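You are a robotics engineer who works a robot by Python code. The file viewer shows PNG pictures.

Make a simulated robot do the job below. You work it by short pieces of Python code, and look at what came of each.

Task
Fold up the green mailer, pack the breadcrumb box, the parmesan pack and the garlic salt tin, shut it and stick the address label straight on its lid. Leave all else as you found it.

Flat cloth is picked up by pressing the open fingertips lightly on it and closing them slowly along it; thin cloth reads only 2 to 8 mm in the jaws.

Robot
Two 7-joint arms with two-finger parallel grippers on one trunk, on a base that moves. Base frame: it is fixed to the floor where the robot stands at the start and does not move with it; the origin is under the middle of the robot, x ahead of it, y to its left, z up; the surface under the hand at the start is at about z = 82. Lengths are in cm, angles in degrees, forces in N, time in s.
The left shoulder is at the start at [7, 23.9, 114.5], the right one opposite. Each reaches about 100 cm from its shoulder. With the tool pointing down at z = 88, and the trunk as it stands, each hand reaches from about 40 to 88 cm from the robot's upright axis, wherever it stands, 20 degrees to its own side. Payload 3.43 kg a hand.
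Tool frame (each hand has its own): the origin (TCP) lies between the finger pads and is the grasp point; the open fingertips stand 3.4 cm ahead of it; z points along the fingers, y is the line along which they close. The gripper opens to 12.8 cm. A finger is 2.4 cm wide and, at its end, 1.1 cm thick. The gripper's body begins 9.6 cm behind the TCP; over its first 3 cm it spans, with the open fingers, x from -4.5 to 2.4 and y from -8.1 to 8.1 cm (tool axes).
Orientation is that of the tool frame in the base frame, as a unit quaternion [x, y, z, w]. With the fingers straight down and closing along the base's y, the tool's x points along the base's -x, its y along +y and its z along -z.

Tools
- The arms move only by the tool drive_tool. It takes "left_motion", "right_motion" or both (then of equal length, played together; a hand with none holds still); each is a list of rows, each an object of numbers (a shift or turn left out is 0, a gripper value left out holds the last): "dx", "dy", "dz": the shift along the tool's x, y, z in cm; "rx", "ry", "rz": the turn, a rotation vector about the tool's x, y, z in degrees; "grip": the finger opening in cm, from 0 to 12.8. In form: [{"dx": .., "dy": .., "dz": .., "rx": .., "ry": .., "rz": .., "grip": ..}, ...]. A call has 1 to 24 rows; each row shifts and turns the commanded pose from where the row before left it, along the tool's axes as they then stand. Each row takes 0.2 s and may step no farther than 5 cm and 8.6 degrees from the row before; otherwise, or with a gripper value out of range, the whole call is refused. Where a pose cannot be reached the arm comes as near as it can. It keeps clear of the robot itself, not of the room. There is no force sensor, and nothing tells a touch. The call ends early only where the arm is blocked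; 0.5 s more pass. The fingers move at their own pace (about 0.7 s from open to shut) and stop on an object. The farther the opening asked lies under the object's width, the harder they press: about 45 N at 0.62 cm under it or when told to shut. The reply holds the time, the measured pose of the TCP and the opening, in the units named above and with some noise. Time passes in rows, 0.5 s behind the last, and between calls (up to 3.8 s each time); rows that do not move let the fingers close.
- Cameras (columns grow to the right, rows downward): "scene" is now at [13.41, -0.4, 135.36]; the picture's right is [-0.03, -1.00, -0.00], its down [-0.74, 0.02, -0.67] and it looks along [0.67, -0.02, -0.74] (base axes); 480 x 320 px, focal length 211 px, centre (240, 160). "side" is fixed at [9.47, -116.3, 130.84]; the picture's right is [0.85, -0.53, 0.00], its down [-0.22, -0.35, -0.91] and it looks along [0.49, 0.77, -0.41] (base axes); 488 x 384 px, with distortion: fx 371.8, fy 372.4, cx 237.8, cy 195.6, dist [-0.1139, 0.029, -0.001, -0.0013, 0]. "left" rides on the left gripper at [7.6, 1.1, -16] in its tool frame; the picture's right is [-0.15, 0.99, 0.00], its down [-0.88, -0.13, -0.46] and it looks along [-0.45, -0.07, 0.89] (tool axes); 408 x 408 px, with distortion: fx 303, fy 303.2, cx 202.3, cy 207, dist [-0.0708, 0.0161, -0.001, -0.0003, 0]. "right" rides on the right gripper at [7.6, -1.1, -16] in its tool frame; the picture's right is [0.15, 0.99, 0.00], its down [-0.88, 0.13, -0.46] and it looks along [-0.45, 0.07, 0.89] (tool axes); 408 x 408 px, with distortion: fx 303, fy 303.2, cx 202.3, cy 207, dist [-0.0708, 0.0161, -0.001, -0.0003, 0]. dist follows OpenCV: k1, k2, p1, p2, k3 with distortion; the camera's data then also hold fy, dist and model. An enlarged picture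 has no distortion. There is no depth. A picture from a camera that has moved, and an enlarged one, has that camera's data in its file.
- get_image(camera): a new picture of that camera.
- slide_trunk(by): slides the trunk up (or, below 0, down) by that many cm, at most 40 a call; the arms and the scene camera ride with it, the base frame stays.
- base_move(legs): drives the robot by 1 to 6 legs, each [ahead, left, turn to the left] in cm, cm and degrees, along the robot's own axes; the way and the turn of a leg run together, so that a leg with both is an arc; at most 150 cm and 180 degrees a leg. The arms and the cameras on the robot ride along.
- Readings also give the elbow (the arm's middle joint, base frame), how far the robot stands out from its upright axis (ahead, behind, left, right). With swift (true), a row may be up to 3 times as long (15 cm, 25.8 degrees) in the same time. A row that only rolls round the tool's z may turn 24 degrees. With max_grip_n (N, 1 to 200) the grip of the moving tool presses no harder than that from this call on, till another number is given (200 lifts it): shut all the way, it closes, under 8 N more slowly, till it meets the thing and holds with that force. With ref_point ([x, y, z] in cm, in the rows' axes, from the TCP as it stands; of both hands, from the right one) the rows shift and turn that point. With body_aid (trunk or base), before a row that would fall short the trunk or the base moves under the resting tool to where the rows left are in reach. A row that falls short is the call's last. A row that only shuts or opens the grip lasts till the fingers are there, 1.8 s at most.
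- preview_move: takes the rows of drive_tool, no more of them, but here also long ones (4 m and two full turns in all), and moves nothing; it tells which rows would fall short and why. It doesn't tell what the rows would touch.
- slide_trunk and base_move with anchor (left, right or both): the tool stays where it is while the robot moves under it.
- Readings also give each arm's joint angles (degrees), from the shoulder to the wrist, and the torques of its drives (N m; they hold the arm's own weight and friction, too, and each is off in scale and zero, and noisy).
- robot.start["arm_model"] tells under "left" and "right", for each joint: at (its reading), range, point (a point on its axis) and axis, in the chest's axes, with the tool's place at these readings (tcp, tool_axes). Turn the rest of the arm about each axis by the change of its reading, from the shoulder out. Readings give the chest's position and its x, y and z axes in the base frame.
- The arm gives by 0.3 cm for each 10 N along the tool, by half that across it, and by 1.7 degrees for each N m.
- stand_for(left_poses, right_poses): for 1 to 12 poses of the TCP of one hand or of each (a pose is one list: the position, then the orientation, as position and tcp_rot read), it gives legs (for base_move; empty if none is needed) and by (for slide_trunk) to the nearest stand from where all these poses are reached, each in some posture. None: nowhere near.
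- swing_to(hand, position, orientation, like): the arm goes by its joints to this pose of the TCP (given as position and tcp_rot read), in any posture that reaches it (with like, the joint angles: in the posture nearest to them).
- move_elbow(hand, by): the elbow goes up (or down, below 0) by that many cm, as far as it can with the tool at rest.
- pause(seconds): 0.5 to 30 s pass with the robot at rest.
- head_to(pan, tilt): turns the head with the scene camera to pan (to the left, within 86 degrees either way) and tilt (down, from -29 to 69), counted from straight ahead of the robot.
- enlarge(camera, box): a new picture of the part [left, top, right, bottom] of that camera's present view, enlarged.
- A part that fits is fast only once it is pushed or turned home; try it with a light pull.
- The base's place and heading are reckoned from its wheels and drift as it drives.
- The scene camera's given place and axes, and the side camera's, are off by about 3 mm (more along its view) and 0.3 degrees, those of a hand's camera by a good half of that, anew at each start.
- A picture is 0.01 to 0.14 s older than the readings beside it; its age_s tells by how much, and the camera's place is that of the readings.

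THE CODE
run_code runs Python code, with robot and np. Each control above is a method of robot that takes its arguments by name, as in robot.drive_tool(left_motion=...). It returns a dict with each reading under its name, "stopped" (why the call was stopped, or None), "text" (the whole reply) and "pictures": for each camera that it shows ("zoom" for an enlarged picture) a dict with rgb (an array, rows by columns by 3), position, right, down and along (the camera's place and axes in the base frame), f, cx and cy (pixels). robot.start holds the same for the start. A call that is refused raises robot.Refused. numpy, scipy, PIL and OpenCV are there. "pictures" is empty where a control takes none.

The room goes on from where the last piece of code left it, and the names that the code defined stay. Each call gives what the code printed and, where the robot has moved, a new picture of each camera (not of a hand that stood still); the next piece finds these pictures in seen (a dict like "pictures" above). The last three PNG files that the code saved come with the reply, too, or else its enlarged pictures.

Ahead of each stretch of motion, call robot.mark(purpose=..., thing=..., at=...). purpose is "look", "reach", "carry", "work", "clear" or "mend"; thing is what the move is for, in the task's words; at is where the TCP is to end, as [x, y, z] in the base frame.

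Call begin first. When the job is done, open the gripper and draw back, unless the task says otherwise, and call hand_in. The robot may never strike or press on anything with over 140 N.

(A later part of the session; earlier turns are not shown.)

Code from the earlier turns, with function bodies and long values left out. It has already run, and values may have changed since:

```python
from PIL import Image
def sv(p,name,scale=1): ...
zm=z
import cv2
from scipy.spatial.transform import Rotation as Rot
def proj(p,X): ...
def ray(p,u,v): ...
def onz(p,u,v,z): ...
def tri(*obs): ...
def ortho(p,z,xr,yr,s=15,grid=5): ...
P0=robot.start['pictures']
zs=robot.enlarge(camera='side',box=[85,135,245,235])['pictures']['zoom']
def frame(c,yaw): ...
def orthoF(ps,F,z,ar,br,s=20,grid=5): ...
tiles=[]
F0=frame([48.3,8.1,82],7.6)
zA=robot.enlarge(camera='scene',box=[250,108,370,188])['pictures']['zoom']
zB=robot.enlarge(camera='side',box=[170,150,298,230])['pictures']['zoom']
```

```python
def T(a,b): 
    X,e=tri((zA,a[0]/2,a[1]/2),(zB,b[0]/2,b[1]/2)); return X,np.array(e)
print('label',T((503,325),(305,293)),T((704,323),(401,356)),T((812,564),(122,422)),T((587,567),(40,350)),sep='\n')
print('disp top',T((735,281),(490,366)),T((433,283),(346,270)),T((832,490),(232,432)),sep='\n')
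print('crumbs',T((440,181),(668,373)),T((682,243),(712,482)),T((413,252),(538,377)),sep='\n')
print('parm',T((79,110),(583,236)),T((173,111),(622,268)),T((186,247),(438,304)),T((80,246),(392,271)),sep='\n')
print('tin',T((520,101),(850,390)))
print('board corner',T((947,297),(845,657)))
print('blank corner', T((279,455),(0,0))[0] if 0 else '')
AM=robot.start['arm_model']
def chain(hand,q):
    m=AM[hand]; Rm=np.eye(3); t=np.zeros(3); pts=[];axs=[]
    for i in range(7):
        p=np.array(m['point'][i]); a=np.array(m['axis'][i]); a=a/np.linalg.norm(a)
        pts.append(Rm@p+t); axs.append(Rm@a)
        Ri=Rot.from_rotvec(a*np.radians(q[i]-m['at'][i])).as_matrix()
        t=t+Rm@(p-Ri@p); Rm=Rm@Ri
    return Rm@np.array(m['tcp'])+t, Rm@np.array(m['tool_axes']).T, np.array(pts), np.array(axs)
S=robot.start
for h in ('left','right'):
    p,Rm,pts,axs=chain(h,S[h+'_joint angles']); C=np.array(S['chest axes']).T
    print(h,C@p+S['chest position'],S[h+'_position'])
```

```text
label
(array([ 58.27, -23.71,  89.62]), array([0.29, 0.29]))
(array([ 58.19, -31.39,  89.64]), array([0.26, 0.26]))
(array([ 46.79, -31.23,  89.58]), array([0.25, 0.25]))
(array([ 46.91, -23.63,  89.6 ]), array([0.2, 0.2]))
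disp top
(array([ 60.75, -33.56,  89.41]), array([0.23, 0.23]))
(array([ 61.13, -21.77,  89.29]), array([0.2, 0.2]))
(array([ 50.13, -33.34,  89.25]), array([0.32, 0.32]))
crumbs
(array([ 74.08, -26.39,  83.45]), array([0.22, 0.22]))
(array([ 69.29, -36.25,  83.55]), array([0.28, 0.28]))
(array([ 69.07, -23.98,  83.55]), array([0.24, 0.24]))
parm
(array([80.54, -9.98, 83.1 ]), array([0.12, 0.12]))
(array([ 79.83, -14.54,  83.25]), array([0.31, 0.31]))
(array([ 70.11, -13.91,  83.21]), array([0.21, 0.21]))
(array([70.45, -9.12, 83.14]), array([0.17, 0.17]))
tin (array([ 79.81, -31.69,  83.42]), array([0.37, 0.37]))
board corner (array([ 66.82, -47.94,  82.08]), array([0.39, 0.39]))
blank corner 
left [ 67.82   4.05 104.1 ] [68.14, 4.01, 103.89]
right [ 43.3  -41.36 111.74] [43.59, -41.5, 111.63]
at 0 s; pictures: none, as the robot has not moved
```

```python
from scipy.spatial.transform import Slerp
from scipy.spatial import cKDTree
ZT=81.9   # table top, to be refined by touch
BX=dict(x=48.35,y=8.1,yaw=8.1)
def Bf(B=None):
    B=B or BX; return np.array([B['x'],B['y'],ZT]),Rot.from_euler('z',B['yaw'],degrees=True).as_matrix()
def W(a,b=None,h=None,B=None):
    v=np.array([a,b,h],float) if b is not None else np.asarray(a,float); c,Rm=Bf(B); return c+v@Rm.T
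def toB(X,B=None):
    c,Rm=Bf(B); return (np.asarray(X,float)-c)@Rm
PAN={}
def addp(n,par,pt,out,poly): 
    out=np.array([out[0],out[1],0.]); PAN[n]=dict(par=par,pt=np.array([pt[0],pt[1],0.1]),ax=np.cross(out,[0,0,1.]),poly=np.array([[x,y,0.1] for x,y in poly]))
addp('base',None,(0,0),(1,0),[(-7.45,-11.6),(7.45,-11.6),(7.45,11.6),(-7.45,11.6)])
addp('F','base',(-7.45,0),(-1,0),[(-7.45,-11.3),(-14.25,-11.3),(-14.25,11.3),(-7.45,11.3)])
addp('K','base',(7.45,0),(1,0),[(7.45,-11.3),(14.3,-11.3),(14.3,11.3),(7.45,11.3)])
addp('lid','K',(14.3,0),(1,0),[(14.3,-10.5),(28.85,-10.5),(28.85,10.5),(14.3,10.5)])
addp('tuck','lid',(28.85,0),(1,0),[(28.85,-10),(32.8,-10),(34.4,-9.3),(35.05,-7.8),(35.05,7.8),(34.4,9.3),(32.8,10),(28.85,10)])
for s,n in ((1,'L'),(-1,'R')):
    for t,w in ((-1,'F'),(1,'K')):
        addp('e'+w+n,w,(0,11.3*s),(0,s),[(t*7.72,11.3*s),(t*7.72,18.3*s),(t*12.45,18.3*s),(t*13.75,15.9*s),(t*14.05,11.3*s)])
    addp('o'+n,'base',(0,11.6*s),(0,s),[(-7.6,11.6*s),(-7.6,18.5*s),(7.6,18.5*s),(7.6,11.6*s)])
    addp('s'+n,'o'+n,(0,18.5*s),(0,s),[(-7.15,18.5*s),(-7.15,19.15*s),(7.15,19.15*s),(7.15,18.5*s)])
    addp('i'+n,'s'+n,(0,19.15*s),(0,s),[(-7.15,19.15*s),(-6.85,25.75*s),(6.85,25.75*s),(7.15,19.15*s)])
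    addp('w'+n,'lid',(0,10.5*s),(0,s),[(14.55,10.5*s),(15,12.2*s),(16.8,14.1*s),(20.7,16.4*s),(26.1,16.4*s),(28.15,10.5*s)])
def ptf(n,ang):
    P=PAN[n]
    if P['par'] is None: return np.eye(3),np.zeros(3)
    Rp,tp=ptf(P['par'],ang); Ri=Rot.from_rotvec(P['ax']*np.radians(ang.get(n,0))).as_matrix()
    return Rp@Ri, tp+Rp@(P['pt']-Ri@P['pt'])
def ppt(n,ang,p):
    Rm,t=ptf(n,ang); return np.asarray(p,float)@Rm.T+t
def dense(poly,st=0.5):
    o=[]
    for i in range(len(poly)):
        a,b=poly[i],poly[(i+1)%len(poly)]; n=max(2,int(np.linalg.norm(b-a)/st)); o.append(a+(b-a)*np.linspace(0,1,n,endpoint=False)[:,None])
    return np.vstack(o)
def overlay(p,ang,name=None,B=None,scale=2,only=None,extra=None):
    im=cv2.resize(p['rgb'].astype('uint8'),None,fx=scale,fy=scale,interpolation=cv2.INTER_CUBIC)
    for n in (only or PAN):
        uv=proj(p,W(ppt(n,ang,dense(PAN[n]['poly'])),B=B))*scale
        for u,v in uv:
            if abs(u)<5000 and abs(v)<5000: cv2.circle(im,(int(round(u-.5)),int(round(v-.5))),1,(255,60,255),-1)
    if extra is not None:
        for u,v in proj(p,np.atleast_2d(extra))*scale: cv2.circle(im,(int(u),int(v)),2,(255,255,0),-1)
    if name: Image.fromarray(im).save(name)
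    return im
def fillp(n,st=0.6):
    poly=PAN[n]['poly']; lo=poly.min(0);hi=poly.max(0)
    g=np.array([[x,y,0.1] for x in np.arange(lo[0],hi[0],st) for y in np.arange(lo[1],hi[1],st)])
    c=poly[:,:2].astype('float32'); m=[cv2.pointPolygonTest(c,(float(x),float(y)),False)>=0 for x,y,_ in g]
    return np.vstack([g[m],dense(poly,0.4)])
FILL={n:fillp(n) for n in PAN}
def handboxes(hand,w):
    cy=1.1 if hand=='left' else -1.1; h=w/2
    return {'f+':([-1.2,h,-0.6],[1.2,h+1.1,3.4]),'f-':([-1.2,-h-1.1,-0.6],[1.2,-h,3.4]),
     'F+':([-1.3,h,-9.6],[1.3,h+1.7,-0.6]),'F-':([-1.3,-h-1.7,-9.6],[1.3,-h,-0.6]),
     'body':([-4.5,-max(6.8,h+1.7),-15],[2.4,max(6.8,h+1.7),-9.6]),'neck':([-3.5,-3.5,-21],[3.5,3.5,-15]),
     'cam':([5.8,cy-1.8,-19.5],[10.3,cy+1.8,-15]),'wrist':([-5,-5,-29],[5,5,-20])}
def boxd(P,lo,hi):
    lo=np.array(lo);hi=np.array(hi); q=np.abs(P-(lo+hi)/2)-(hi-lo)/2
    return np.linalg.norm(np.maximum(q,0),axis=-1)+np.minimum(q.max(-1),0)
def clear(hand,pose,ang,B=None,thr=1.0,skip=()):
    p,Rm,w=pose; out=[]
    for n in PAN:
        if n in skip: continue
        P=(W(ppt(n,ang,FILL[n]),B=B)-p)@Rm
        for k,(lo,hi) in handboxes(hand,w).items():
            d=boxd(P,lo,hi).min()-0.1
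            if d<thr: out.append((n,k,round(float(d),2)))
    return out
def handpts(hand,pose):
    p,Rm,w=pose; o=[]
    for k,(lo,hi) in handboxes(hand,w).items():
        o.append(np.stack(np.meshgrid(*[np.linspace(lo[i],hi[i],max(2,int((hi[i]-lo[i])/1.0)+1)) for i in range(3)]),-1).reshape(-1,3))
    return np.vstack(o)@Rm.T+p
def handgap(L,Rr):
    P=(handpts('left',L)-Rr[0])@Rr[1]
    return min((float(boxd(P,lo,hi).min()),k) for k,(lo,hi) in handboxes('right',Rr[2]).items())
# orientation from finger direction z and approximate tool x (camera side), given in box frame
def ori(z,x,B=None,box=True):
    z=np.array(z,float);z/=np.linalg.norm(z);x=np.array(x,float);x-=z*(x@z);x/=np.linalg.norm(x)
    M=np.stack([x,np.cross(z,x),z],1); return Bf(B)[1]@M if box else M
def at(Xw,Rm,w,tp=(0,0,3.4)): return (np.asarray(Xw,float)-Rm@np.array(tp,float),Rm,float(w))
ST=robot.start
def meas(h,r=None):
    r=r or ST; return (np.array(r[h+'_position'],float),Rot.from_quat(r[h+'_tcp_rot']).as_matrix(),float(r[h+'_grip_width']))
CMD={h:meas(h)[:2]+(12.8,) for h in ('left','right')}
def rows_of(start,poses):
    p,Rm,_=start; rows=[]
    for p2,R2,w in poses:
        d=Rm.T@(p2-p); rv=Rot.from_matrix(Rm.T@R2).as_rotvec(degrees=True)
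        rows.append(dict(dx=float(d[0]),dy=float(d[1]),dz=float(d[2]),rx=float(rv[0]),ry=float(rv[1]),rz=float(rv[2]),grip=float(np.clip(w,0,12.8)))); p,Rm=p2,R2
    return rows
def lerp(A,B_,t):
    return (A[0]+(B_[0]-A[0])*t, A[1]@Rot.from_rotvec(Rot.from_matrix(A[1].T@B_[1]).as_rotvec()*t).as_matrix(), A[2]+(B_[2]-A[2])*t)
def seglen(A,B_,v,wv): return max(np.linalg.norm(B_[0]-A[0])/v, np.degrees(Rot.from_matrix(A[1].T@B_[1]).magnitude())/wv,1e-6)
def path(start,wps,v=4.0,wv=7.5,n=None,rnd=2,ease=True):
    pts=[start]+list(wps)
    for _ in range(rnd if len(pts)>2 else 0):   # round the corners
        q=[pts[0]]
        for i in range(len(pts)-1):
            if i>0: q.append(lerp(pts[i],pts[i+1],0.25))
            if i<len(pts)-2: q.append(lerp(pts[i],pts[i+1],0.75))
        pts=q+[pts[-1]]
    L=np.array([seglen(pts[i],pts[i+1],v,wv) for i in range(len(pts)-1)]); cs=np.r_[0,np.cumsum(L)]
    if n is None: n=int(np.ceil(cs[-1]))+(1 if ease and cs[-1]>1 else 0)
    wts=np.ones(n)
    if ease and n>2: wts[0]=wts[-1]=0.5
    ss=np.cumsum(wts)/wts.sum()*cs[-1]; out=[]
    for s_ in ss:
        i=min(np.searchsorted(cs,s_,side='right')-1,len(L)-1); out.append(lerp(pts[i],pts[i+1],min(1,(s_-cs[i])/L[i])))
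    return out
def status(r=None):
    r=r or ST
    for h in ('left','right'):
        m=meas(h,r); c=CMD[h]
        print(h,'tcp',m[0],'tipB',toB(m[0]+m[1][:,2]*3.4),'err',m[0]-c[0],'rot',Rot.from_matrix(m[1]@c[1].T).as_rotvec(degrees=True),'w',m[2],'q',r[h+'_joint angles'])
    print('chest',r['chest position'],'stopped',r['stopped'])
def go(L=None,R=None,quiet=False,**kw):
    global ST
    n=max(len(L or []),len(R or []))
    L=L and list(L)+[L[-1]]*(n-len(L)); R=R and list(R)+[R[-1]]*(n-len(R))
    k=int(np.ceil(n/24)); sz=int(np.ceil(n/k))
    for i in range(0,n,sz):
        a={}
        if L: a['left_motion']=rows_of(CMD['left'],L[i:i+sz])
        if R: a['right_motion']=rows_of(CMD['right'],R[i:i+sz])
        ST=robot.drive_tool(**a,**kw)
        if L: CMD['left']=L[i:i+sz][-1]
        if R: CMD['right']=R[i:i+sz][-1]
        if ST['stopped']:
            print('STOPPED',ST['text']); status(); return False
    if not quiet: status()
    return True
def prev(L=None,R=None,start=None):
    st=start or CMD; a={}
    n=max(len(L or []),len(R or []))
    L=L and list(L)+[L[-1]]*(n-len(L)); R=R and list(R)+[R[-1]]*(n-len(R))
    if L: a['left_motion']=rows_of(st['left'],L)
    if R: a['right_motion']=rows_of(st['right'],R)
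    r=robot.preview_move(**a); print(r['text']); return r
def zoom(cam,X,half,name=None,scale=2):
    p=robot.get_image(camera=cam)['pictures'][cam]; u,v=proj(p,X); H,Wd=p['rgb'].shape[:2]; hv=half*H/Wd
    u=np.clip(u,half,Wd-half); v=np.clip(v,hv,H-hv)
    z=robot.enlarge(camera=cam,box=[int(u-half),int(v-hv),int(u+half),int(v+hv)])['pictures']['zoom']
    if name: sv(z,name,scale)
    return z
overlay(zm,{},'o1.png'); overlay(zs,{},'o2.png'); overlay(P0['left'],{},'o3.png');
```

```text
at 0 s; pictures: o1.png, o2.png, o3.png
```

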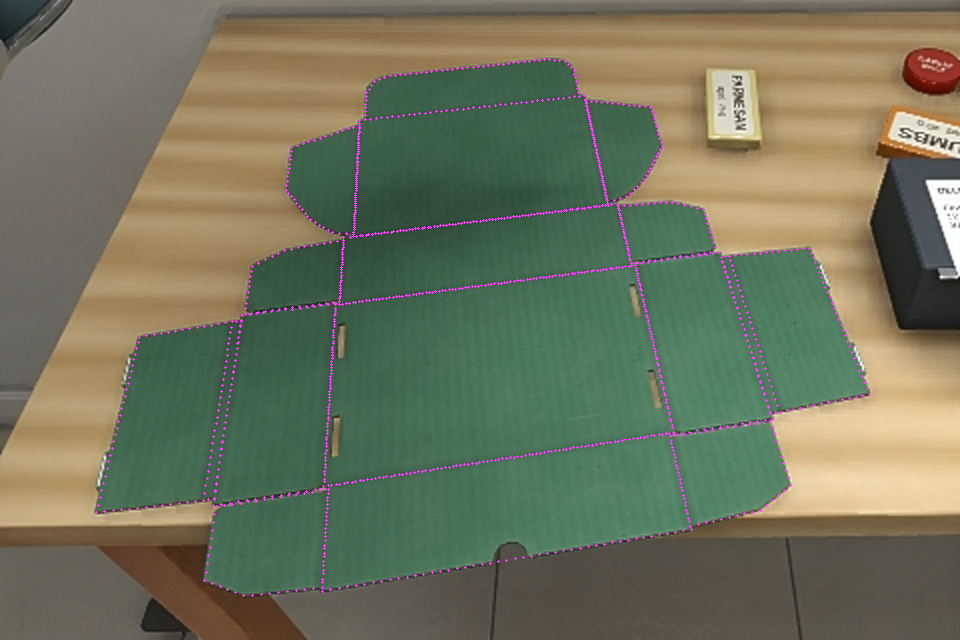

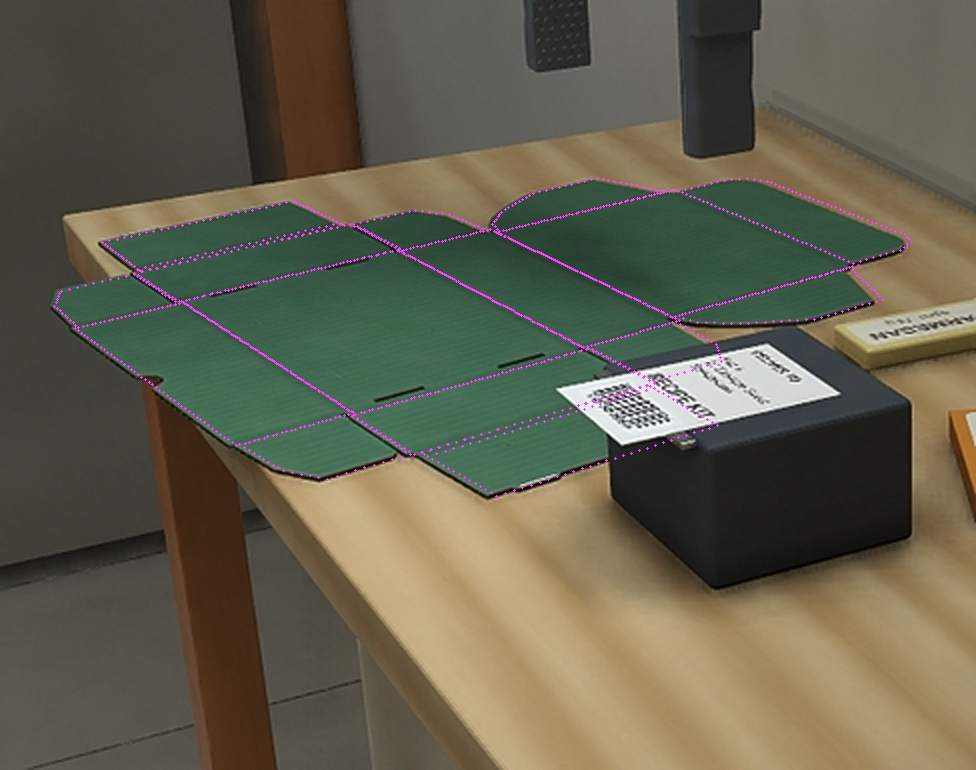

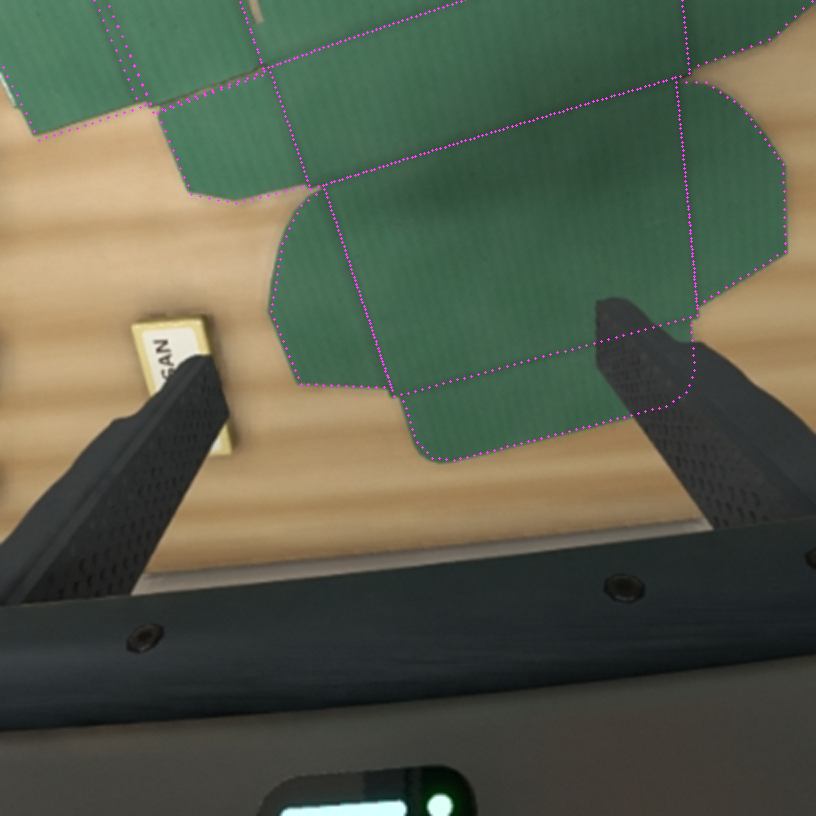

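```python
def sd(x): return np.sin(np.radians(x))
def cd(x): return np.cos(np.radians(x))
def holdR(a,b,lean,w,h=0.2):
    Rm=ori([0,sd(lean),-cd(lean)],[0,1,1]); return at(W(a,b,h),Rm,w,(-1.2,0,3.4))
for lean,w,b in ((45,4,-10),(52,4,-10.2),(55,4,-10.2),(55,5,-10.2)):
    H=holdR(0,b,lean,w); print('lean',lean,w,'tcp',H[0],'lowest non finger',handpts('right',H)[:,2].min())
    for K,l in ((100,0),(110,0),(120,0),(125,10),(130,10)):
        print('  ',K,clear('right',H,{'K':K,'lid':l,'F':K},skip=('base',),thr=0.7))
    hp=handpts('right',H); print('  disp',boxd(hp,[46.5,-33.8,82],[61.3,-21.5,89.7]).min())
H=holdR(0,-10.2,52,4)
def lidpose(th,r,b=0,tilt=2.0,w=9,s=0.1):
    Rm=ori([-sd(tilt),0,-cd(tilt)],[0,1,0]); sg=np.sign((Bf()[1].T@Rm[:,1])[0])
    return at(W(7.45+r*cd(th),b,0.1+r*sd(th)),Rm,w,(0,sg*w/2,3.4-s))
Lp=[lidpose(t,27.4) for t in (0,20,40,60,80)]+[lidpose(100,24),lidpose(120,24)]
prev(L=Lp,R=[H]*len(Lp));
```

```text
lean 45 4 tcp [49.98 -3.34 85.35] lowest non finger 82.10000000000001
   100 []
   110 [('wR', 'body', 0.43)]
   120 [('F', 'F-', 0.6), ('K', 'F+', 0.6), ('eFR', 'F-', 0.38), ('eKR', 'F+', 0.38), ('wR', 'F+', 0.16), ('wR', 'body', 0.15)]
   125 [('F', 'F-', 0.12), ('K', 'F+', 0.15), ('eFR', 'F-', -0.1), ('eKR', 'F+', -0.1), ('wR', 'F+', -0.2), ('wR', 'F-', 0.54), ('wR', 'body', 0.15)]
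   130 [('F', 'f-', 0.3), ('F', 'F-', -0.23), ('K', 'f+', 0.31), ('K', 'F+', -0.22), ('lid', 'F+', 0.69), ('eFR', 'f-', 0.33), ('eFR', 'F-', -0.56), ('eKR', 'f+', 0.33), ('eKR', 'F+', -0.56), ('wR', 'F+', -0.29), ('wR', 'F-', -0.3), ('wR', 'body', 0.16)]
  disp 4.818732042437659
lean 52 4 tcp [50.06 -3.92 85.14] lowest non finger 82.10000000000001
   100 []
   110 []
   120 [('eFR', 'F-', 0.42), ('eKR', 'F+', 0.42)]
   125 [('F', 'F-', 0.61), ('K', 'F+', 0.61), ('eFR', 'F-', -0.07), ('eKR', 'F+', -0.07)]
   130 [('F', 'f-', 0.58), ('F', 'F-', 0.42), ('K', 'f+', 0.58), ('K', 'F+', 0.42), ('eFR', 'f-', 0.44), ('eFR', 'F-', -0.5), ('eKR', 'f+', 0.4), ('eKR', 'F+', -0.5), ('wR', 'F+', 0.48)]
  disp 2.5851935189885427
lean 55 4 tcp [50.08 -4.07 85.03] lowest non finger 82.10000000000001
   100 []
   110 []
   120 [('eFR', 'F-', 0.43), ('eKR', 'F+', 0.43)]
   125 [('eFR', 'F-', -0.06), ('eKR', 'F+', -0.06)]
   130 [('F', 'F-', 0.66), ('K', 'F+', 0.66), ('eFR', 'f-', 0.48), ('eFR', 'F-', -0.49), ('eKR', 'f+', 0.48), ('eKR', 'F+', -0.49)]
  disp 1.911676315923375
lean 55 5 tcp [50.08 -4.07 85.03] lowest non finger 82.10000000000001
   100 []
   110 []
   120 [('eFR', 'F-', -0.07), ('eKR', 'F+', -0.07)]
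   125 [('F', 'F-', 0.66), ('K', 'F+', 0.66), ('eFR', 'f-', 0.62), ('eFR', 'F-', -0.53), ('eKR', 'f+', 0.59), ('eKR', 'F+', -0.53)]
   130 [('F', 'f-', 0.37), ('F', 'F-', 0.66), ('K', 'f+', 0.37), ('K', 'F+', 0.65), ('eFR', 'f-', 0.21), ('eFR', 'F-', -0.95), ('eKR', 'f+', 0.16), ('eKR', 'F+', -0.95)]
  disp 1.911676315923375
right hand would fall short: row 1, 2, 3, 4, 5, 6, 7 (row 1: joint 1, 2 at its end (1 is at the shoulder); short by 4.1 cm and 8.0 degrees; another posture of the arm reaches the last pose; with body_aid the robot looks for a place from which the rows are in reach)
at 0 s; pictures: scene, side
```

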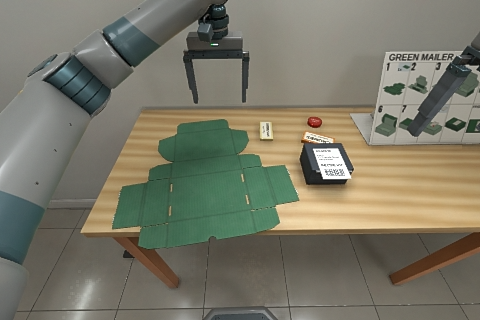

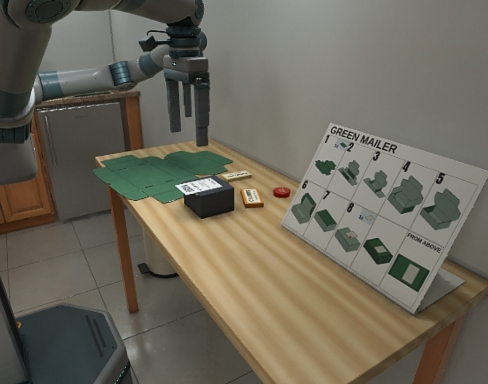

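```python
from scipy.optimize import least_squares
def fk(hand,q,chest=None):
    c=np.array(chest if chest is not None else ST['chest position'],float); C=np.array(ST['chest axes']).T
    p,Rm,pts,axs=chain(hand,q); return C@p+c+np.array([0.3,0,-0.15]),C@Rm,pts@C.T+c,axs@C.T
def ik(hand,pose,q0,chest=None,reg=0.002,mid=0.0):
    rg=np.array(AM[hand]['range']); q0=np.clip(np.array(q0,float),rg[:,0]+.5,rg[:,1]-.5)
    def f(q):
        p,Rm,_,_=fk(hand,q,chest); u=(q-rg.mean(1))/(rg[:,1]-rg[:,0])*2
        return np.r_[p-pose[0],Rot.from_matrix(Rm@pose[1].T).as_rotvec()*30,reg*(q-q0),mid*u**3]
    s=least_squares(f,q0,bounds=(rg[:,0],rg[:,1]),max_nfev=60)
    return s.x,float(np.linalg.norm(s.fun[:6])),float(np.min(np.minimum(s.x-rg[:,0],rg[:,1]-s.x)))
def postures(hand,pose,chest=None,n=14,seed=0):
    rg=np.array(AM[hand]['range']); rs=np.random.RandomState(seed); o=[]
    for i in range(n):
        q,e,m=ik(hand,pose,rg[:,0]+(rg[:,1]-rg[:,0])*(0.1+0.8*rs.rand(7)),chest,reg=0.0,mid=0.1)
        if e<0.15 and not any(np.abs(q-x[0]).max()<15 for x in o): o.append((q,m,fk(hand,q,chest)[2][3]))
    for q,m,e in o: print('  ',q.round(0),'margin',round(m),'elbow',e.round(0))
    return o
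Rf=ori([sd(45),0,-cd(45)],[0,1,0])
FW=at(W(-12.5,6,-1.8),Rf,0)
for dz in (0,10):
    ch=np.array(ST['chest position'])+[0,0,dz]; print('trunk',dz)
    print('hold'); postures('right',H,ch)
    for nm,p in (('lid0',Lp[0]),('lid100',Lp[5]),('front',FW)):
        print(nm); postures('left',p,ch)
```

```text
trunk 0
hold
   [ 55.  43. -66. 114. -81.  56. -42.] margin 30 elbow [ 35. -51.  96.]
   [  86.   44. -109.  114.  122.  -30.  124.] margin 30 elbow [ 40. -52. 111.]
   [ 36.  31. -37. 114.  88. -80. 139.] margin 30 elbow [ 31. -45.  85.]
   [ 43.  38. -49. 114. -88.  69. -41.] margin 30 elbow [ 33. -48.  90.]
lid0
   [  89.   11. -100.   46.  -82.   84.  133.] margin 31 elbow [ 50.  29. 113.]
   [ 71. -23.  42.  46. 132. 106.  88.] margin 0 elbow [ 46.   9. 103.]
   [ 79.  10. -70.  46.  71. -97. -49.] margin 18 elbow [ 49.  28. 107.]
   [  67.   -2.  -20.   46.   19. -112.  -65.] margin 3 elbow [ 48.  21. 100.]
   [ 85.  11. -89.  46.  88. -89. -47.] margin 26 elbow [ 50.  29. 111.]
   [101. -23. 138.  46.  50.  70.  88.] margin 0 elbow [ 47.   9. 120.]
   [  67.  -18.   23.   46.  -30. -111.  -85.] margin 4 elbow [ 46.  12. 101.]
lid100
   [ 139.   22. -122.  115.  -48.   67.  168.] margin 4 elbow [ 35.  37. 144.]
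   [ 107.   28.  -81.  115.  -67.   98. -172.] margin 0 elbow [ 44.  41. 127.]
   [119.  28. -96. 115. 118. -87.   3.] margin 28 elbow [ 42.  41. 133.]
front
trunk 10
hold
   [ 39.  38. -57. 106. -89.  60. -52.] margin 38 elbow [ 31. -48.  98.]
   [ 48.  42. -71. 106.  97. -50. 127.] margin 38 elbow [ 33. -50. 103.]
   [ 25.  26. -32. 106.  80. -82. 126.] margin 33 elbow [ 26. -41.  90.]
lid0
   [ 79.   8. -95.  38. -90.  80. 129.] margin 31 elbow [ 49.  27. 116.]
   [ 68. -23.  54.  38. 123.  92.  89.] margin 0 elbow [ 45.  10. 111.]
   [ 76.   8. -81.  38.  77. -84. -52.] margin 31 elbow [ 49.  27. 114.]
   [  62.   -5.  -14.   38.   11. -101.  -69.] margin 14 elbow [ 46.  19. 107.]
   [ 88. -23. 124.  38.  62.  69.  88.] margin 0 elbow [ 47.  10. 121.]
   [  62.  -14.   18.   38.  -22. -100.  -81.] margin 9 elbow [ 45.  14. 107.]
lid100
   [ 102.   29.  -90.  120.  -76.   89. -171.] margin 1 elbow [ 45.  42. 132.]
   [109.  28. -99. 120. 107. -82.   7.] margin 24 elbow [ 44.  41. 137.]
front
at 0 s; pictures: none, as the robot has not moved
```

```python
for dz in (5,12,20):
    ch=np.array(ST['chest position'])+[0,0,dz]; print('trunk',dz)
    for lean in (15,25,35):
        p=at(W(-14.3,4,-1.5),ori([sd(lean),0,-cd(lean)],[0,1,0]),0)
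        best=[]
        for q0 in ([60,50,-80,130,90,-80,0],[30,40,-60,130,90,-60,0],[80,70,-90,130,110,-80,20]):
            q,e,m=ik('left',p,q0,ch,reg=0,mid=0.1); best.append((round(e,2),round(m),q.round(0),fk('left',q,ch)[2][3].round(0)))
        print('  lean',lean,max(best,key=lambda b:b[1]-100*b[0]))
    q,e,m=ik('left',Lp[0],[76,8,-81,38,77,-84,-52],ch,reg=0,mid=0.1); print('  lid0',e,m,q.round(0))
print(robot.stand_for(left_poses=[list(p[0])+list(Rot.from_matrix(p[1]).as_quat()) for p in (Lp[0],Lp[3],Lp[5],at(W(-14.3,4,-1.5),ori([sd(25),0,-cd(25)],[0,1,0]),0))],right_poses=[list(H[0])+list(Rot.from_matrix(H[1]).as_quat())])['text'])
```

```text
trunk 5
  lean 15 (2.99, 0, array([  89.,   14., -122.,  144.,   57.,  -84.,   54.]), array([ 49.,  31., 117.]))
  lean 25 (4.48, 0, array([  90.,    1., -129.,  144.,   52.,  -92.,   69.]), array([ 50.,  22., 117.]))
  lean 35 (4.73, 0, array([  90.,  -15., -139.,  144.,   50.,  -99.,   88.]), array([ 48.,  11., 117.]))
  lid0 0.0002130344056639058 29.96524105672269 [ 82.  10. -89.  43.  86. -85. -49.]
trunk 12
  lean 15 (0.0, 1, array([  72.,   20., -120.,  143.,   41.,  -95.,   48.]), array([ 46.,  36., 112.]))
  lean 25 (0.68, 0, array([  71.,   13., -127.,  144.,   33., -105.,   57.]), array([ 46.,  31., 111.]))
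  lean 35 (0.39, 0, array([  72.,    1., -139.,  144.,   29., -113.,   73.]), array([ 47.,  23., 111.]))
  lid0 0.00033682759252553877 29.790726398595925 [ 75.   7. -84.  36.  79. -82. -53.]
trunk 20
  lean 15 (0.0, 10, array([  53.,   27., -111.,  134.,   28.,  -97.,   32.]), array([ 38.,  41., 110.]))
  lean 25 (0.0, 7, array([  40.,   27., -105.,  135.,   10., -108.,   23.]), array([ 32.,  41., 104.]))
  lean 35 (0.0, 11, array([   3.,   26.,  -72.,  133.,  -25., -103.,  -15.]), array([10., 40., 95.]))
  lid0 0.2707262689734305 8.098353794852107 [ 70.  -4. -77.  10.  73. -74. -67.]
legs: [[15.0, 7.5, 0.0]]
by: 20.0
at 0 s; pictures: scene, side
```

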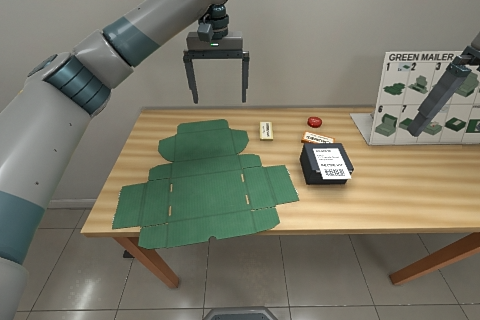

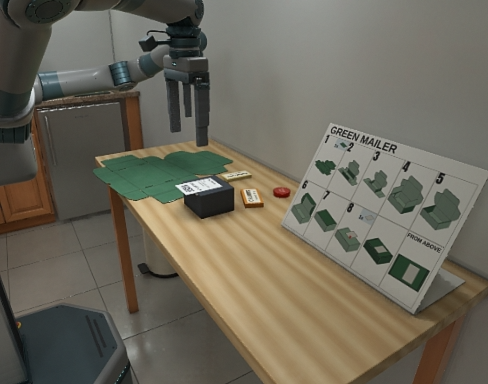

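```python
H=holdR(0,-10.2,52,4)
Hpre=(H[0]+[-2,-3,12],H[1],12.8)
q1,e,m=ik('right',Hpre,[70,44,-85,118,-75,45,-45],reg=0.002); print(q1,e,m,fk('right',q1)[2][3])
q0=np.array(ST['right_joint angles'])
for t in np.linspace(0,1,11):
    p,Rm,pts,_=fk('right',q0+(q1-q0)*t); hp=handpts('right',(p,Rm,12.8))
    print(round(t,1),p,'low',hp[:,2].min().round(1),'elbow',pts[3],'gap',handgap(CMD['left'],(p,Rm,12.8)))
```

```text
[ 78.47  51.77 -79.44 122.19 -66.04  50.52 -38.12] 0.00014019736450302667 21.808705578805302 [ 35.6  -55.64 109.19]
0.0 [ 43.6  -41.36 111.59] low 108.2 elbow [ 14.48 -58.93 138.23] gap (34.173629050949735, 'body')
0.1 [ 42.83 -44.06 109.43] low 105.0 elbow [ 10.75 -62.   134.02] gap (38.129214616719686, 'F+')
0.2 [ 42.64 -45.04 106.56] low 101.1 elbow [  8.44 -64.36 128.96] gap (39.414411174855296, 'f+')
0.3 [ 43.2  -44.21 103.45] low 97.2 elbow [  7.75 -65.95 123.49] gap (38.26853373532768, 'f+')
0.4 [ 44.46 -41.61 100.58] low 94.0 elbow [  8.71 -66.74 118.11] gap (35.743176273781756, 'f+')
0.5 [ 46.15 -37.43  98.37] low 91.8 elbow [ 11.23 -66.71 113.3 ] gap (31.88997456710935, 'f+')
0.6 [ 47.86 -31.99  97.02] low 90.9 elbow [ 15.06 -65.89 109.5 ] gap (26.90927433548327, 'f+')
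0.7 [ 49.15 -25.71  96.52] low 91.1 elbow [ 19.86 -64.31 107.03] gap (21.069992237993237, 'f+')
0.8 [ 49.67 -19.09  96.64] low 92.0 elbow [ 25.19 -62.02 106.13] gap (15.565343811499176, 'f+')
0.9 [ 49.28 -12.65  96.99] low 93.2 elbow [ 30.59 -59.1  106.87] gap (12.213635497694618, 'f+')
1.0 [48.06 -6.92 97.14] low 94.1 elbow [ 35.6  -55.64 109.19] gap (11.225941115449373, 'F+')
at 0 s; pictures: none, as the robot has not moved
```

```python
robot.mark(purpose='reach',thing='green mailer',at=[float(x) for x in H[0]])
ST=robot.slide_trunk(by=16,anchor='left'); print(ST['text'])
CMD={h:meas(h)[:2]+(12.8,) for h in ('left','right')}
Hpre=(H[0]+[-1,-2,10],H[1],12.8)
q1,e,m=ik('right',Hpre,[45,44,-65,110,-80,55,-50],reg=0.002); print(q1,e,m,fk('right',q1)[2][3])
q0=np.array(ST['right_joint angles']); ok=e<0.1
for t in np.linspace(0,1,11):
    p,Rm,pts,_=fk('right',q0+(q1-q0)*t); hp=handpts('right',(p,Rm,12.8))
    d=boxd(hp,[46.5,-33.8,82],[61.3,-21.5,89.7]).min(); ok&=d>3.5 and hp[:,2].min()>88
    print(round(t,1),p,'low',hp[:,2].min().round(1),'disp',round(d,1),'elbow',pts[3])
if ok:
    ST=robot.swing_to(hand='right',position=[float(x) for x in Hpre[0]],orientation=[float(x) for x in Rot.from_matrix(Hpre[1]).as_quat()],like=[float(x) for x in q1])
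    CMD['right']=Hpre; status()
```

```text
time_s: 2.9
left_position: [68.34, 4.0, 103.82]
left_tcp_rot: [-0.001, 1.0, 0.001, -0.001]
left_grip_width: 12.8
left_joint angles: [77.0, 13.9, -71.6, 77.5, 74.0, -101.7, 60.0]
left_joint torques: [35.09, 3.0, 10.68, 4.28, -0.44, -0.46, 0.53]
left_elbow: [48.54, 31.21, 121.76]
right_position: [43.61, -41.53, 127.52]
right_tcp_rot: [0.0, 1.0, 0.002, -0.002]
right_grip_width: 12.79
right_joint angles: [-10.2, 123.6, 22.0, 118.6, -56.4, 82.1, -144.1]
right_joint torques: [11.17, 17.68, 6.87, -5.0, -0.01, 0.15, -0.06]
right_elbow: [14.15, -58.99, 154.14]
trunk travel left (down, up): [-78.5, 15.5]
robot x, y, heading: [0.22, 0.11, 0.1]
stands out: [73.6, 29.9, 39.2, 68.0]
chest position: [0.43, -0.14, 130.3]
chest axes: [[1.0, 0.0, -0.0037], [0.0, 1.0, 0.0014], [0.0037, -0.0014, 1.0]]
head pan, tilt: [-1.5, 47.8]
[ 46.99  44.58 -64.72 111.78 -82.89  55.15 -49.51] 6.013768863344365e-05 32.2200371355446 [ 31.78 -51.89 109.14]
0.0 [ 43.48 -41.36 127.63] low 124.2 disp 34.6 elbow [ 14.35 -58.92 154.15]
0.1 [ 43.43 -44.7  124.26] low 119.9 disp 32.3 elbow [ 11.66 -62.19 149.3 ]
0.2 [ 43.58 -46.52 120.01] low 114.9 disp 29.2 elbow [  9.96 -64.62 143.76]
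0.3 [ 44.12 -46.59 115.22] low 109.4 disp 25.4 elbow [  9.36 -66.16 137.83]
0.4 [ 45.1  -44.82 110.3 ] low 104.2 disp 20.7 elbow [  9.93 -66.75 131.8 ]
0.5 [ 46.45 -41.23 105.7 ] low 99.6 disp 14.3 elbow [ 11.65 -66.41 126.  ]
0.6 [ 47.93 -36.   101.77] low 96.0 disp 8.0 elbow [ 14.4  -65.13 120.72]
0.7 [ 49.25 -29.42  98.75] low 93.6 disp 5.0 elbow [ 18.04 -62.96 116.22]
0.8 [ 50.06 -21.9   96.72] low 92.3 disp 3.7 elbow [ 22.32 -59.97 112.71]
0.9 [ 50.06 -13.9   95.6 ] low 91.9 disp 7.6 elbow [ 27.   -56.25 110.33]
1.0 [49.06 -5.92 95.14] low 92.1 disp 9.1 elbow [ 31.78 -51.89 109.14]
Traceback (most recent call last):
  File "code14", line 13, in <module>
    ST=robot.swing_to(hand='right',position=[float(x) for x in Hpre[0]],orientation=[float(x) for x in Rot.from_matrix(Hpre[1]).as_quat()],like=[float(x) for x in q1])
Refused: it found no way there; nothing moved
at 3 s; pictures: scene, right, side
```

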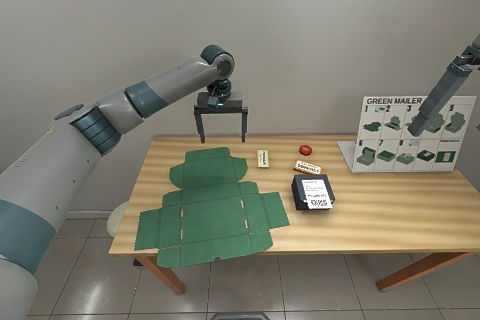

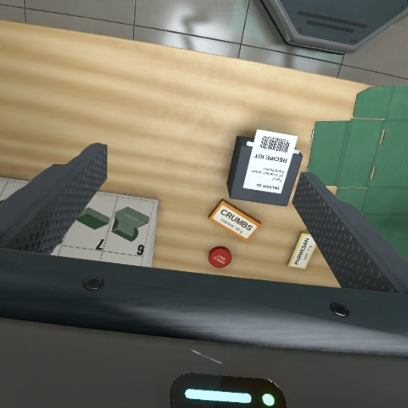

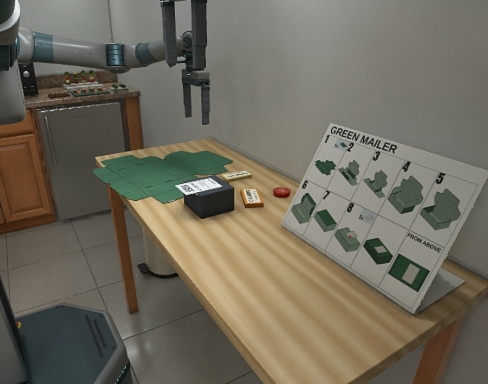

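```python
prev(R=[Hpre,H]);
Hhi=(H[0]+[-2,-10,18],H[1],12.8)
prev(R=[Hhi,H]);
```

```text
right hand would fall short: row 1, 2 (row 1: joint 1, 2 at its end (1 is at the shoulder); short by 7.1 cm and 14.0 degrees; another posture of the arm reaches the last pose; with body_aid the robot looks for a place from which the rows are in reach)
right hand would fall short: row 2 (row 2: joint 1, 2 at its end (1 is at the shoulder); short by 16.3 cm and 0.0 degrees; another posture of the arm reaches the last pose; with body_aid the robot looks for a place from which the rows are in reach)
at 3 s; pictures: scene, side
```

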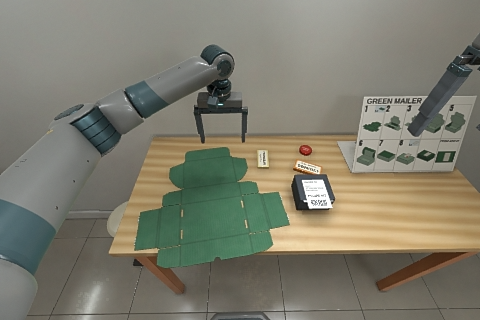

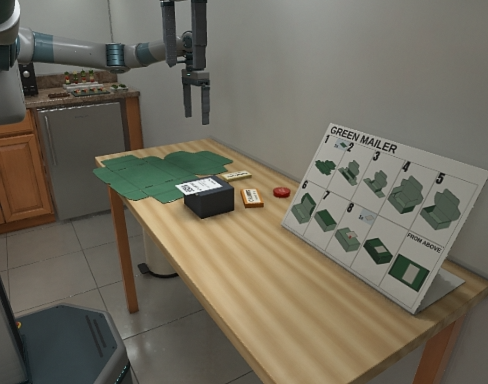

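```python
def swing(hand,pose,like):
    global ST
    ST=robot.swing_to(hand=hand,position=[float(x) for x in pose[0]],orientation=[float(x) for x in Rot.from_matrix(pose[1]).as_quat()],like=[float(x) for x in like])
    CMD[hand]=(pose[0],pose[1],CMD[hand][2]); status()
Hhi=(H[0]+[-2,-10,19],H[1],12.8)
q1,e,m=ik('right',Hhi,[47,50,-65,120,-80,55,-50],reg=0.002); print(q1,e,m,fk('right',q1)[2][3])
swing('right',Hhi,q1)
```

```text
[ 52.07  56.32 -59.41 118.02 -70.5   60.45 -51.23] 0.0001705236999508743 25.979843901649417 [ 28.6  -58.01 115.63]
left tcp [ 68.16   3.87 103.9 ] tipB [19.01 -6.97 18.6 ] err [-0.18 -0.13  0.08] rot [0. 0. 0.] w 12.8 q [77.0, 13.9, -71.6, 77.7, 74.0, -101.7, 60.2]
right tcp [ 48.11 -13.99 104.07] tipB [ -3.33 -19.16  20.07] err [ 0.05 -0.07 -0.07] rot [-0.02 -0.14 -0.41] w 12.79 q [50.4, 55.9, -57.3, 118.5, -71.7, 61.1, -50.4]
chest [0.55, -0.09, 130.4] stopped None
at 7 s; pictures: scene, right, side
```

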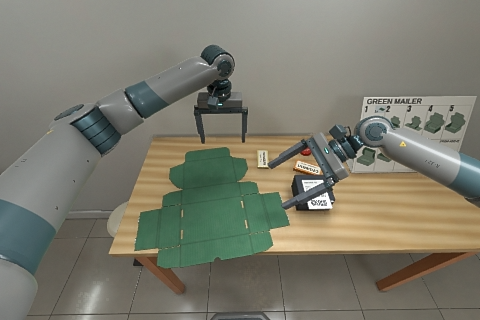

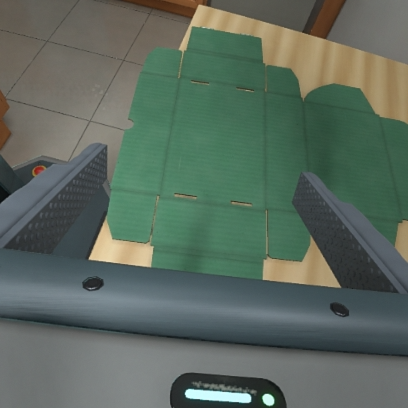

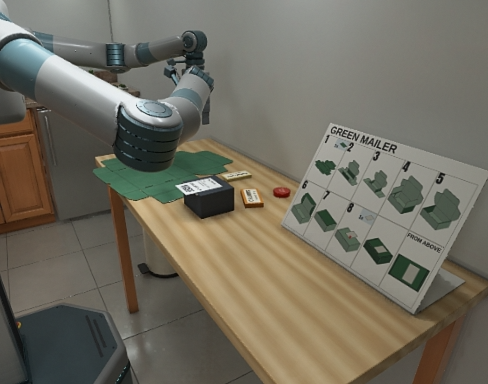

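```python
r=robot.get_image(camera='right'); print(r.keys(), r['text'])
for i in range(4):
    r=robot.get_image(camera='right'); print(r['pictures']['right']['position'], r.get('right_position'))
r=robot.enlarge(camera='right',box=[100,20,330,250]); zr=r['pictures']['zoom']; overlay(zr,{},'o1.png',scale=2.5)
r=robot.preview_move(right_motion=[{'dx':0}]); print(r.keys())
```

```text
dict_keys(['stopped', 'text', 'taken', 'pictures']) taken
[ 48.11 -21.94 119.99] None
[ 48.11 -21.94 119.99] None
[ 48.11 -21.94 119.99] None
[ 48.11 -21.94 119.99] None
dict_keys(['stopped', 'text', 'every row is in reach', 'pictures'])
at 7 s; pictures: scene, side, o1.png
```

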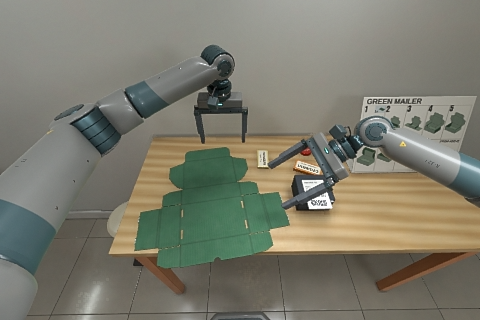

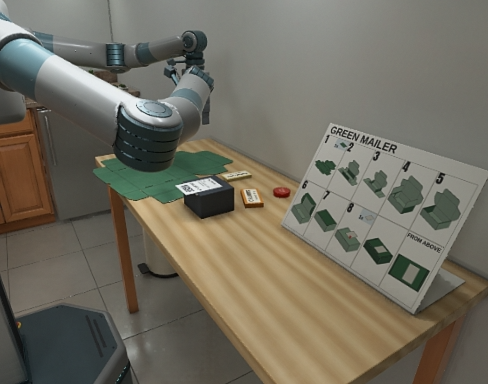

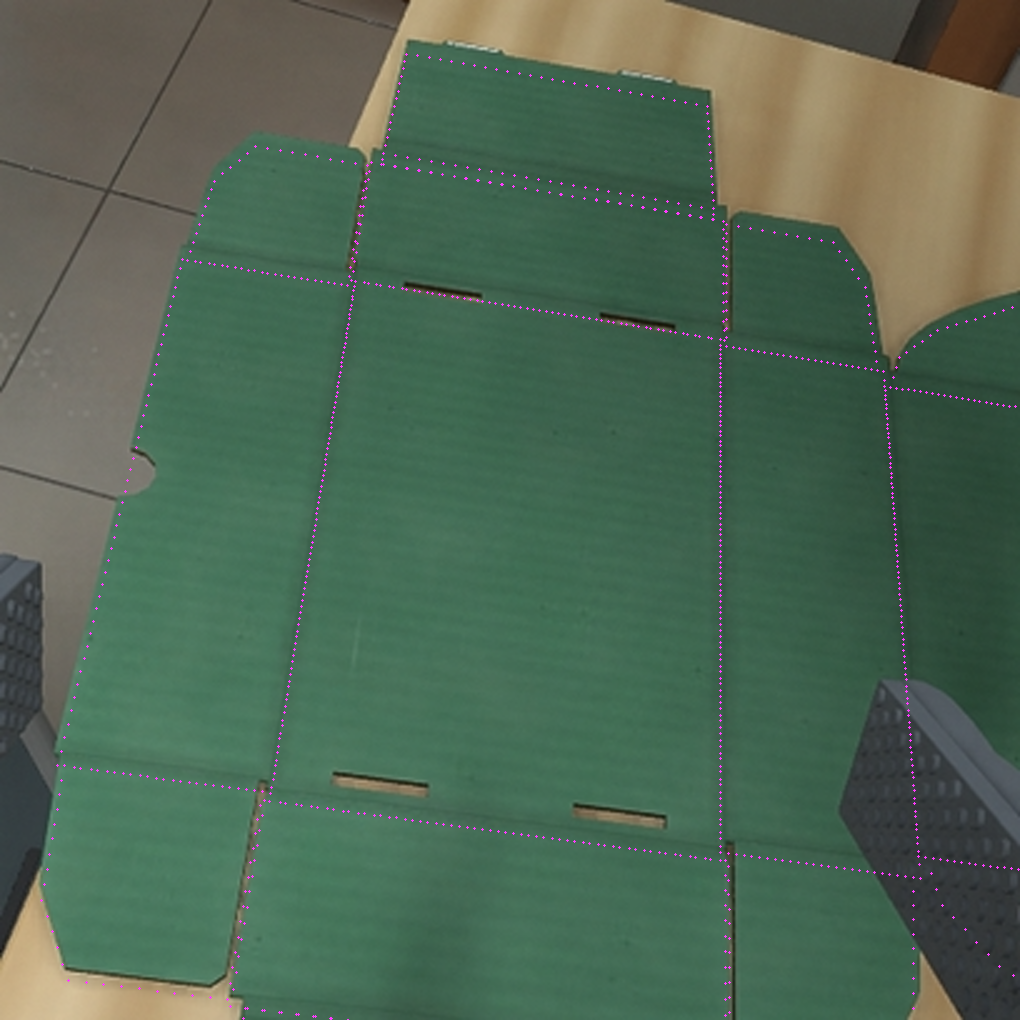

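```python
def lidpose(a,h,b=-4.5,tilt=2.0,w=12.8):
    Rm=ori([-sd(tilt),0,-cd(tilt)],[0,1,0]); sg=np.sign((Bf()[1].T@Rm[:,1])[0])
    return at(W(a,b,h),Rm,w,(0,sg*w/2,3.4))   # tip edge of the far pad
La=lidpose(36.2,1.0)
Ra=holdR(0,-10.2,52,4,h=1.0)
Lw=path(CMD['left'],[lidpose(36.0,6),La],n=18)
Rw=path(CMD['right'],[(Ra[0]+[0,-1,5],Ra[1],4),Ra],n=18)
r=prev(L=Lw,R=Rw)
print(min(handgap(a,b)[0] for a,b in zip(Lw,Rw)))
if 'every row is in reach' in r['text']:
    robot.mark(purpose='reach',thing='green mailer',at=[float(x) for x in La[0]])
    go(L=Lw,R=Rw); print(ST['left_joint torques'],ST['right_joint torques']); Sfree=ST
```

```text
every row is in reach
13.273896746488106
left tcp [78.47  7.8  86.78] tipB [29.68 -4.54  1.48] err [-0.14 -0.06  0.26] rot [ 0.08 -0.29  0.09] w 12.8 q [72.3, -1.0, -77.8, 25.8, 72.0, -80.6, -55.3]
right tcp [50.17 -3.87 85.9 ] tipB [ 0.11 -9.42  1.92] err [ 0.11  0.05 -0.04] rot [ 0.33 -0.04  0.17] w 4.01 q [41.1, 38.7, -66.7, 100.7, -84.8, 52.0, -59.7]
chest [0.59, -0.05, 130.37] stopped None
[36.64, 2.58, 7.27, 4.3, -0.55, -0.38, 0.53] [19.07, 6.49, 7.15, 5.39, 0.38, -0.32, -0.02]
at 12 s; pictures: scene, right, left, side
```

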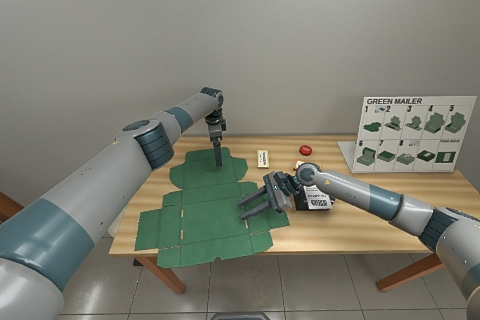

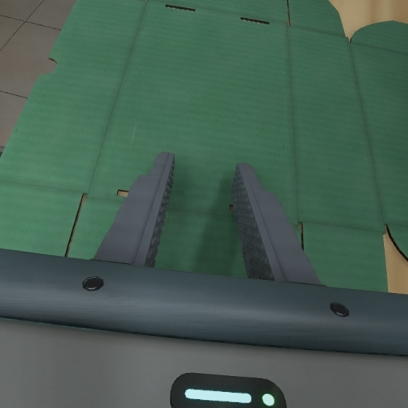

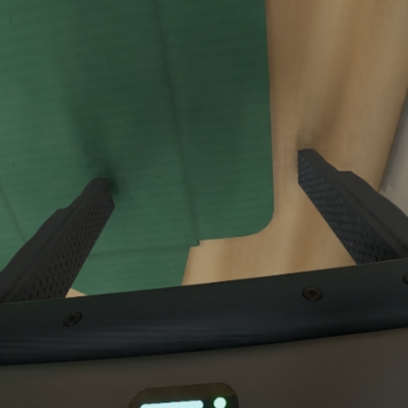

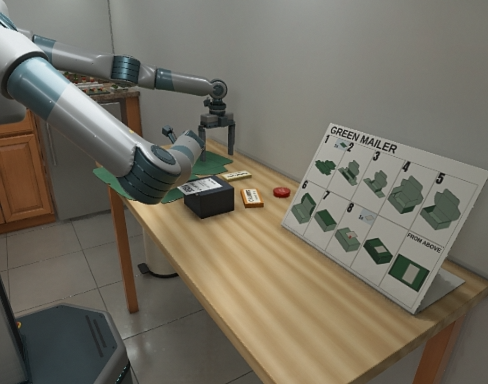

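```python
def wrench(h,r,r0):
    p,Rm,pts,axs=fk(h,r[h+'_joint angles'],r['chest position']); tip=(p+Rm[:,2]*3.4)
    J=np.cross(axs,(tip-pts)/100); dt=np.array(r[h+'_joint torques'])-np.array(r0[h+'_joint torques'])
    F=-np.linalg.lstsq(J,dt,rcond=None)[0]; return Bf()[1].T@F, dt
zl0=robot.enlarge(camera='left',box=[170,60,370,260])['pictures']['zoom']; overlay(zl0,{},'o1.png')
robot.mark(purpose='work',thing='green mailer',at=[float(x) for x in lidpose(35.6,-0.3)[0]])
go(L=path(CMD['left'],[lidpose(35.9,-0.3)],n=4),R=path(CMD['right'],[holdR(0,-10.2,52,4,h=-0.05)],n=4))
print(wrench('left',ST,Sfree),wrench('right',ST,Sfree))
zl=robot.enlarge(camera='left',box=[230,100,350,220])['pictures']['zoom']; overlay(zl,{},'o2.png')
```

```text
left tcp [78.36  7.76 85.51] tipB [29.59 -4.56  0.21] err [ 0.05 -0.06  0.29] rot [ 0.19 -0.69  0.17] w 12.75 q [71.7, -3.5, -77.5, 20.1, 71.7, -78.4, -58.1]
right tcp [50.1  -3.85 85.3 ] tipB [ 0.04 -9.38  1.34] err [0.04 0.07 0.41] rot [0.62 0.05 0.21] w 4.01 q [40.4, 38.2, -66.6, 99.5, -84.2, 51.7, -61.2]
chest [0.29, -0.2, 130.38] stopped None
(array([-3.58,  2.45,  5.98]), array([-2.19, -1.44, -1.12, -0.8 , -0.09,  1.17, -0.27])) (array([-0.73,  0.23,  9.76]), array([-4.02,  1.86, -3.16, -3.39, -1.36,  0.94, -0.11]))
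at 13 s; pictures: scene, right, left, side, o1.png, o2.png
```

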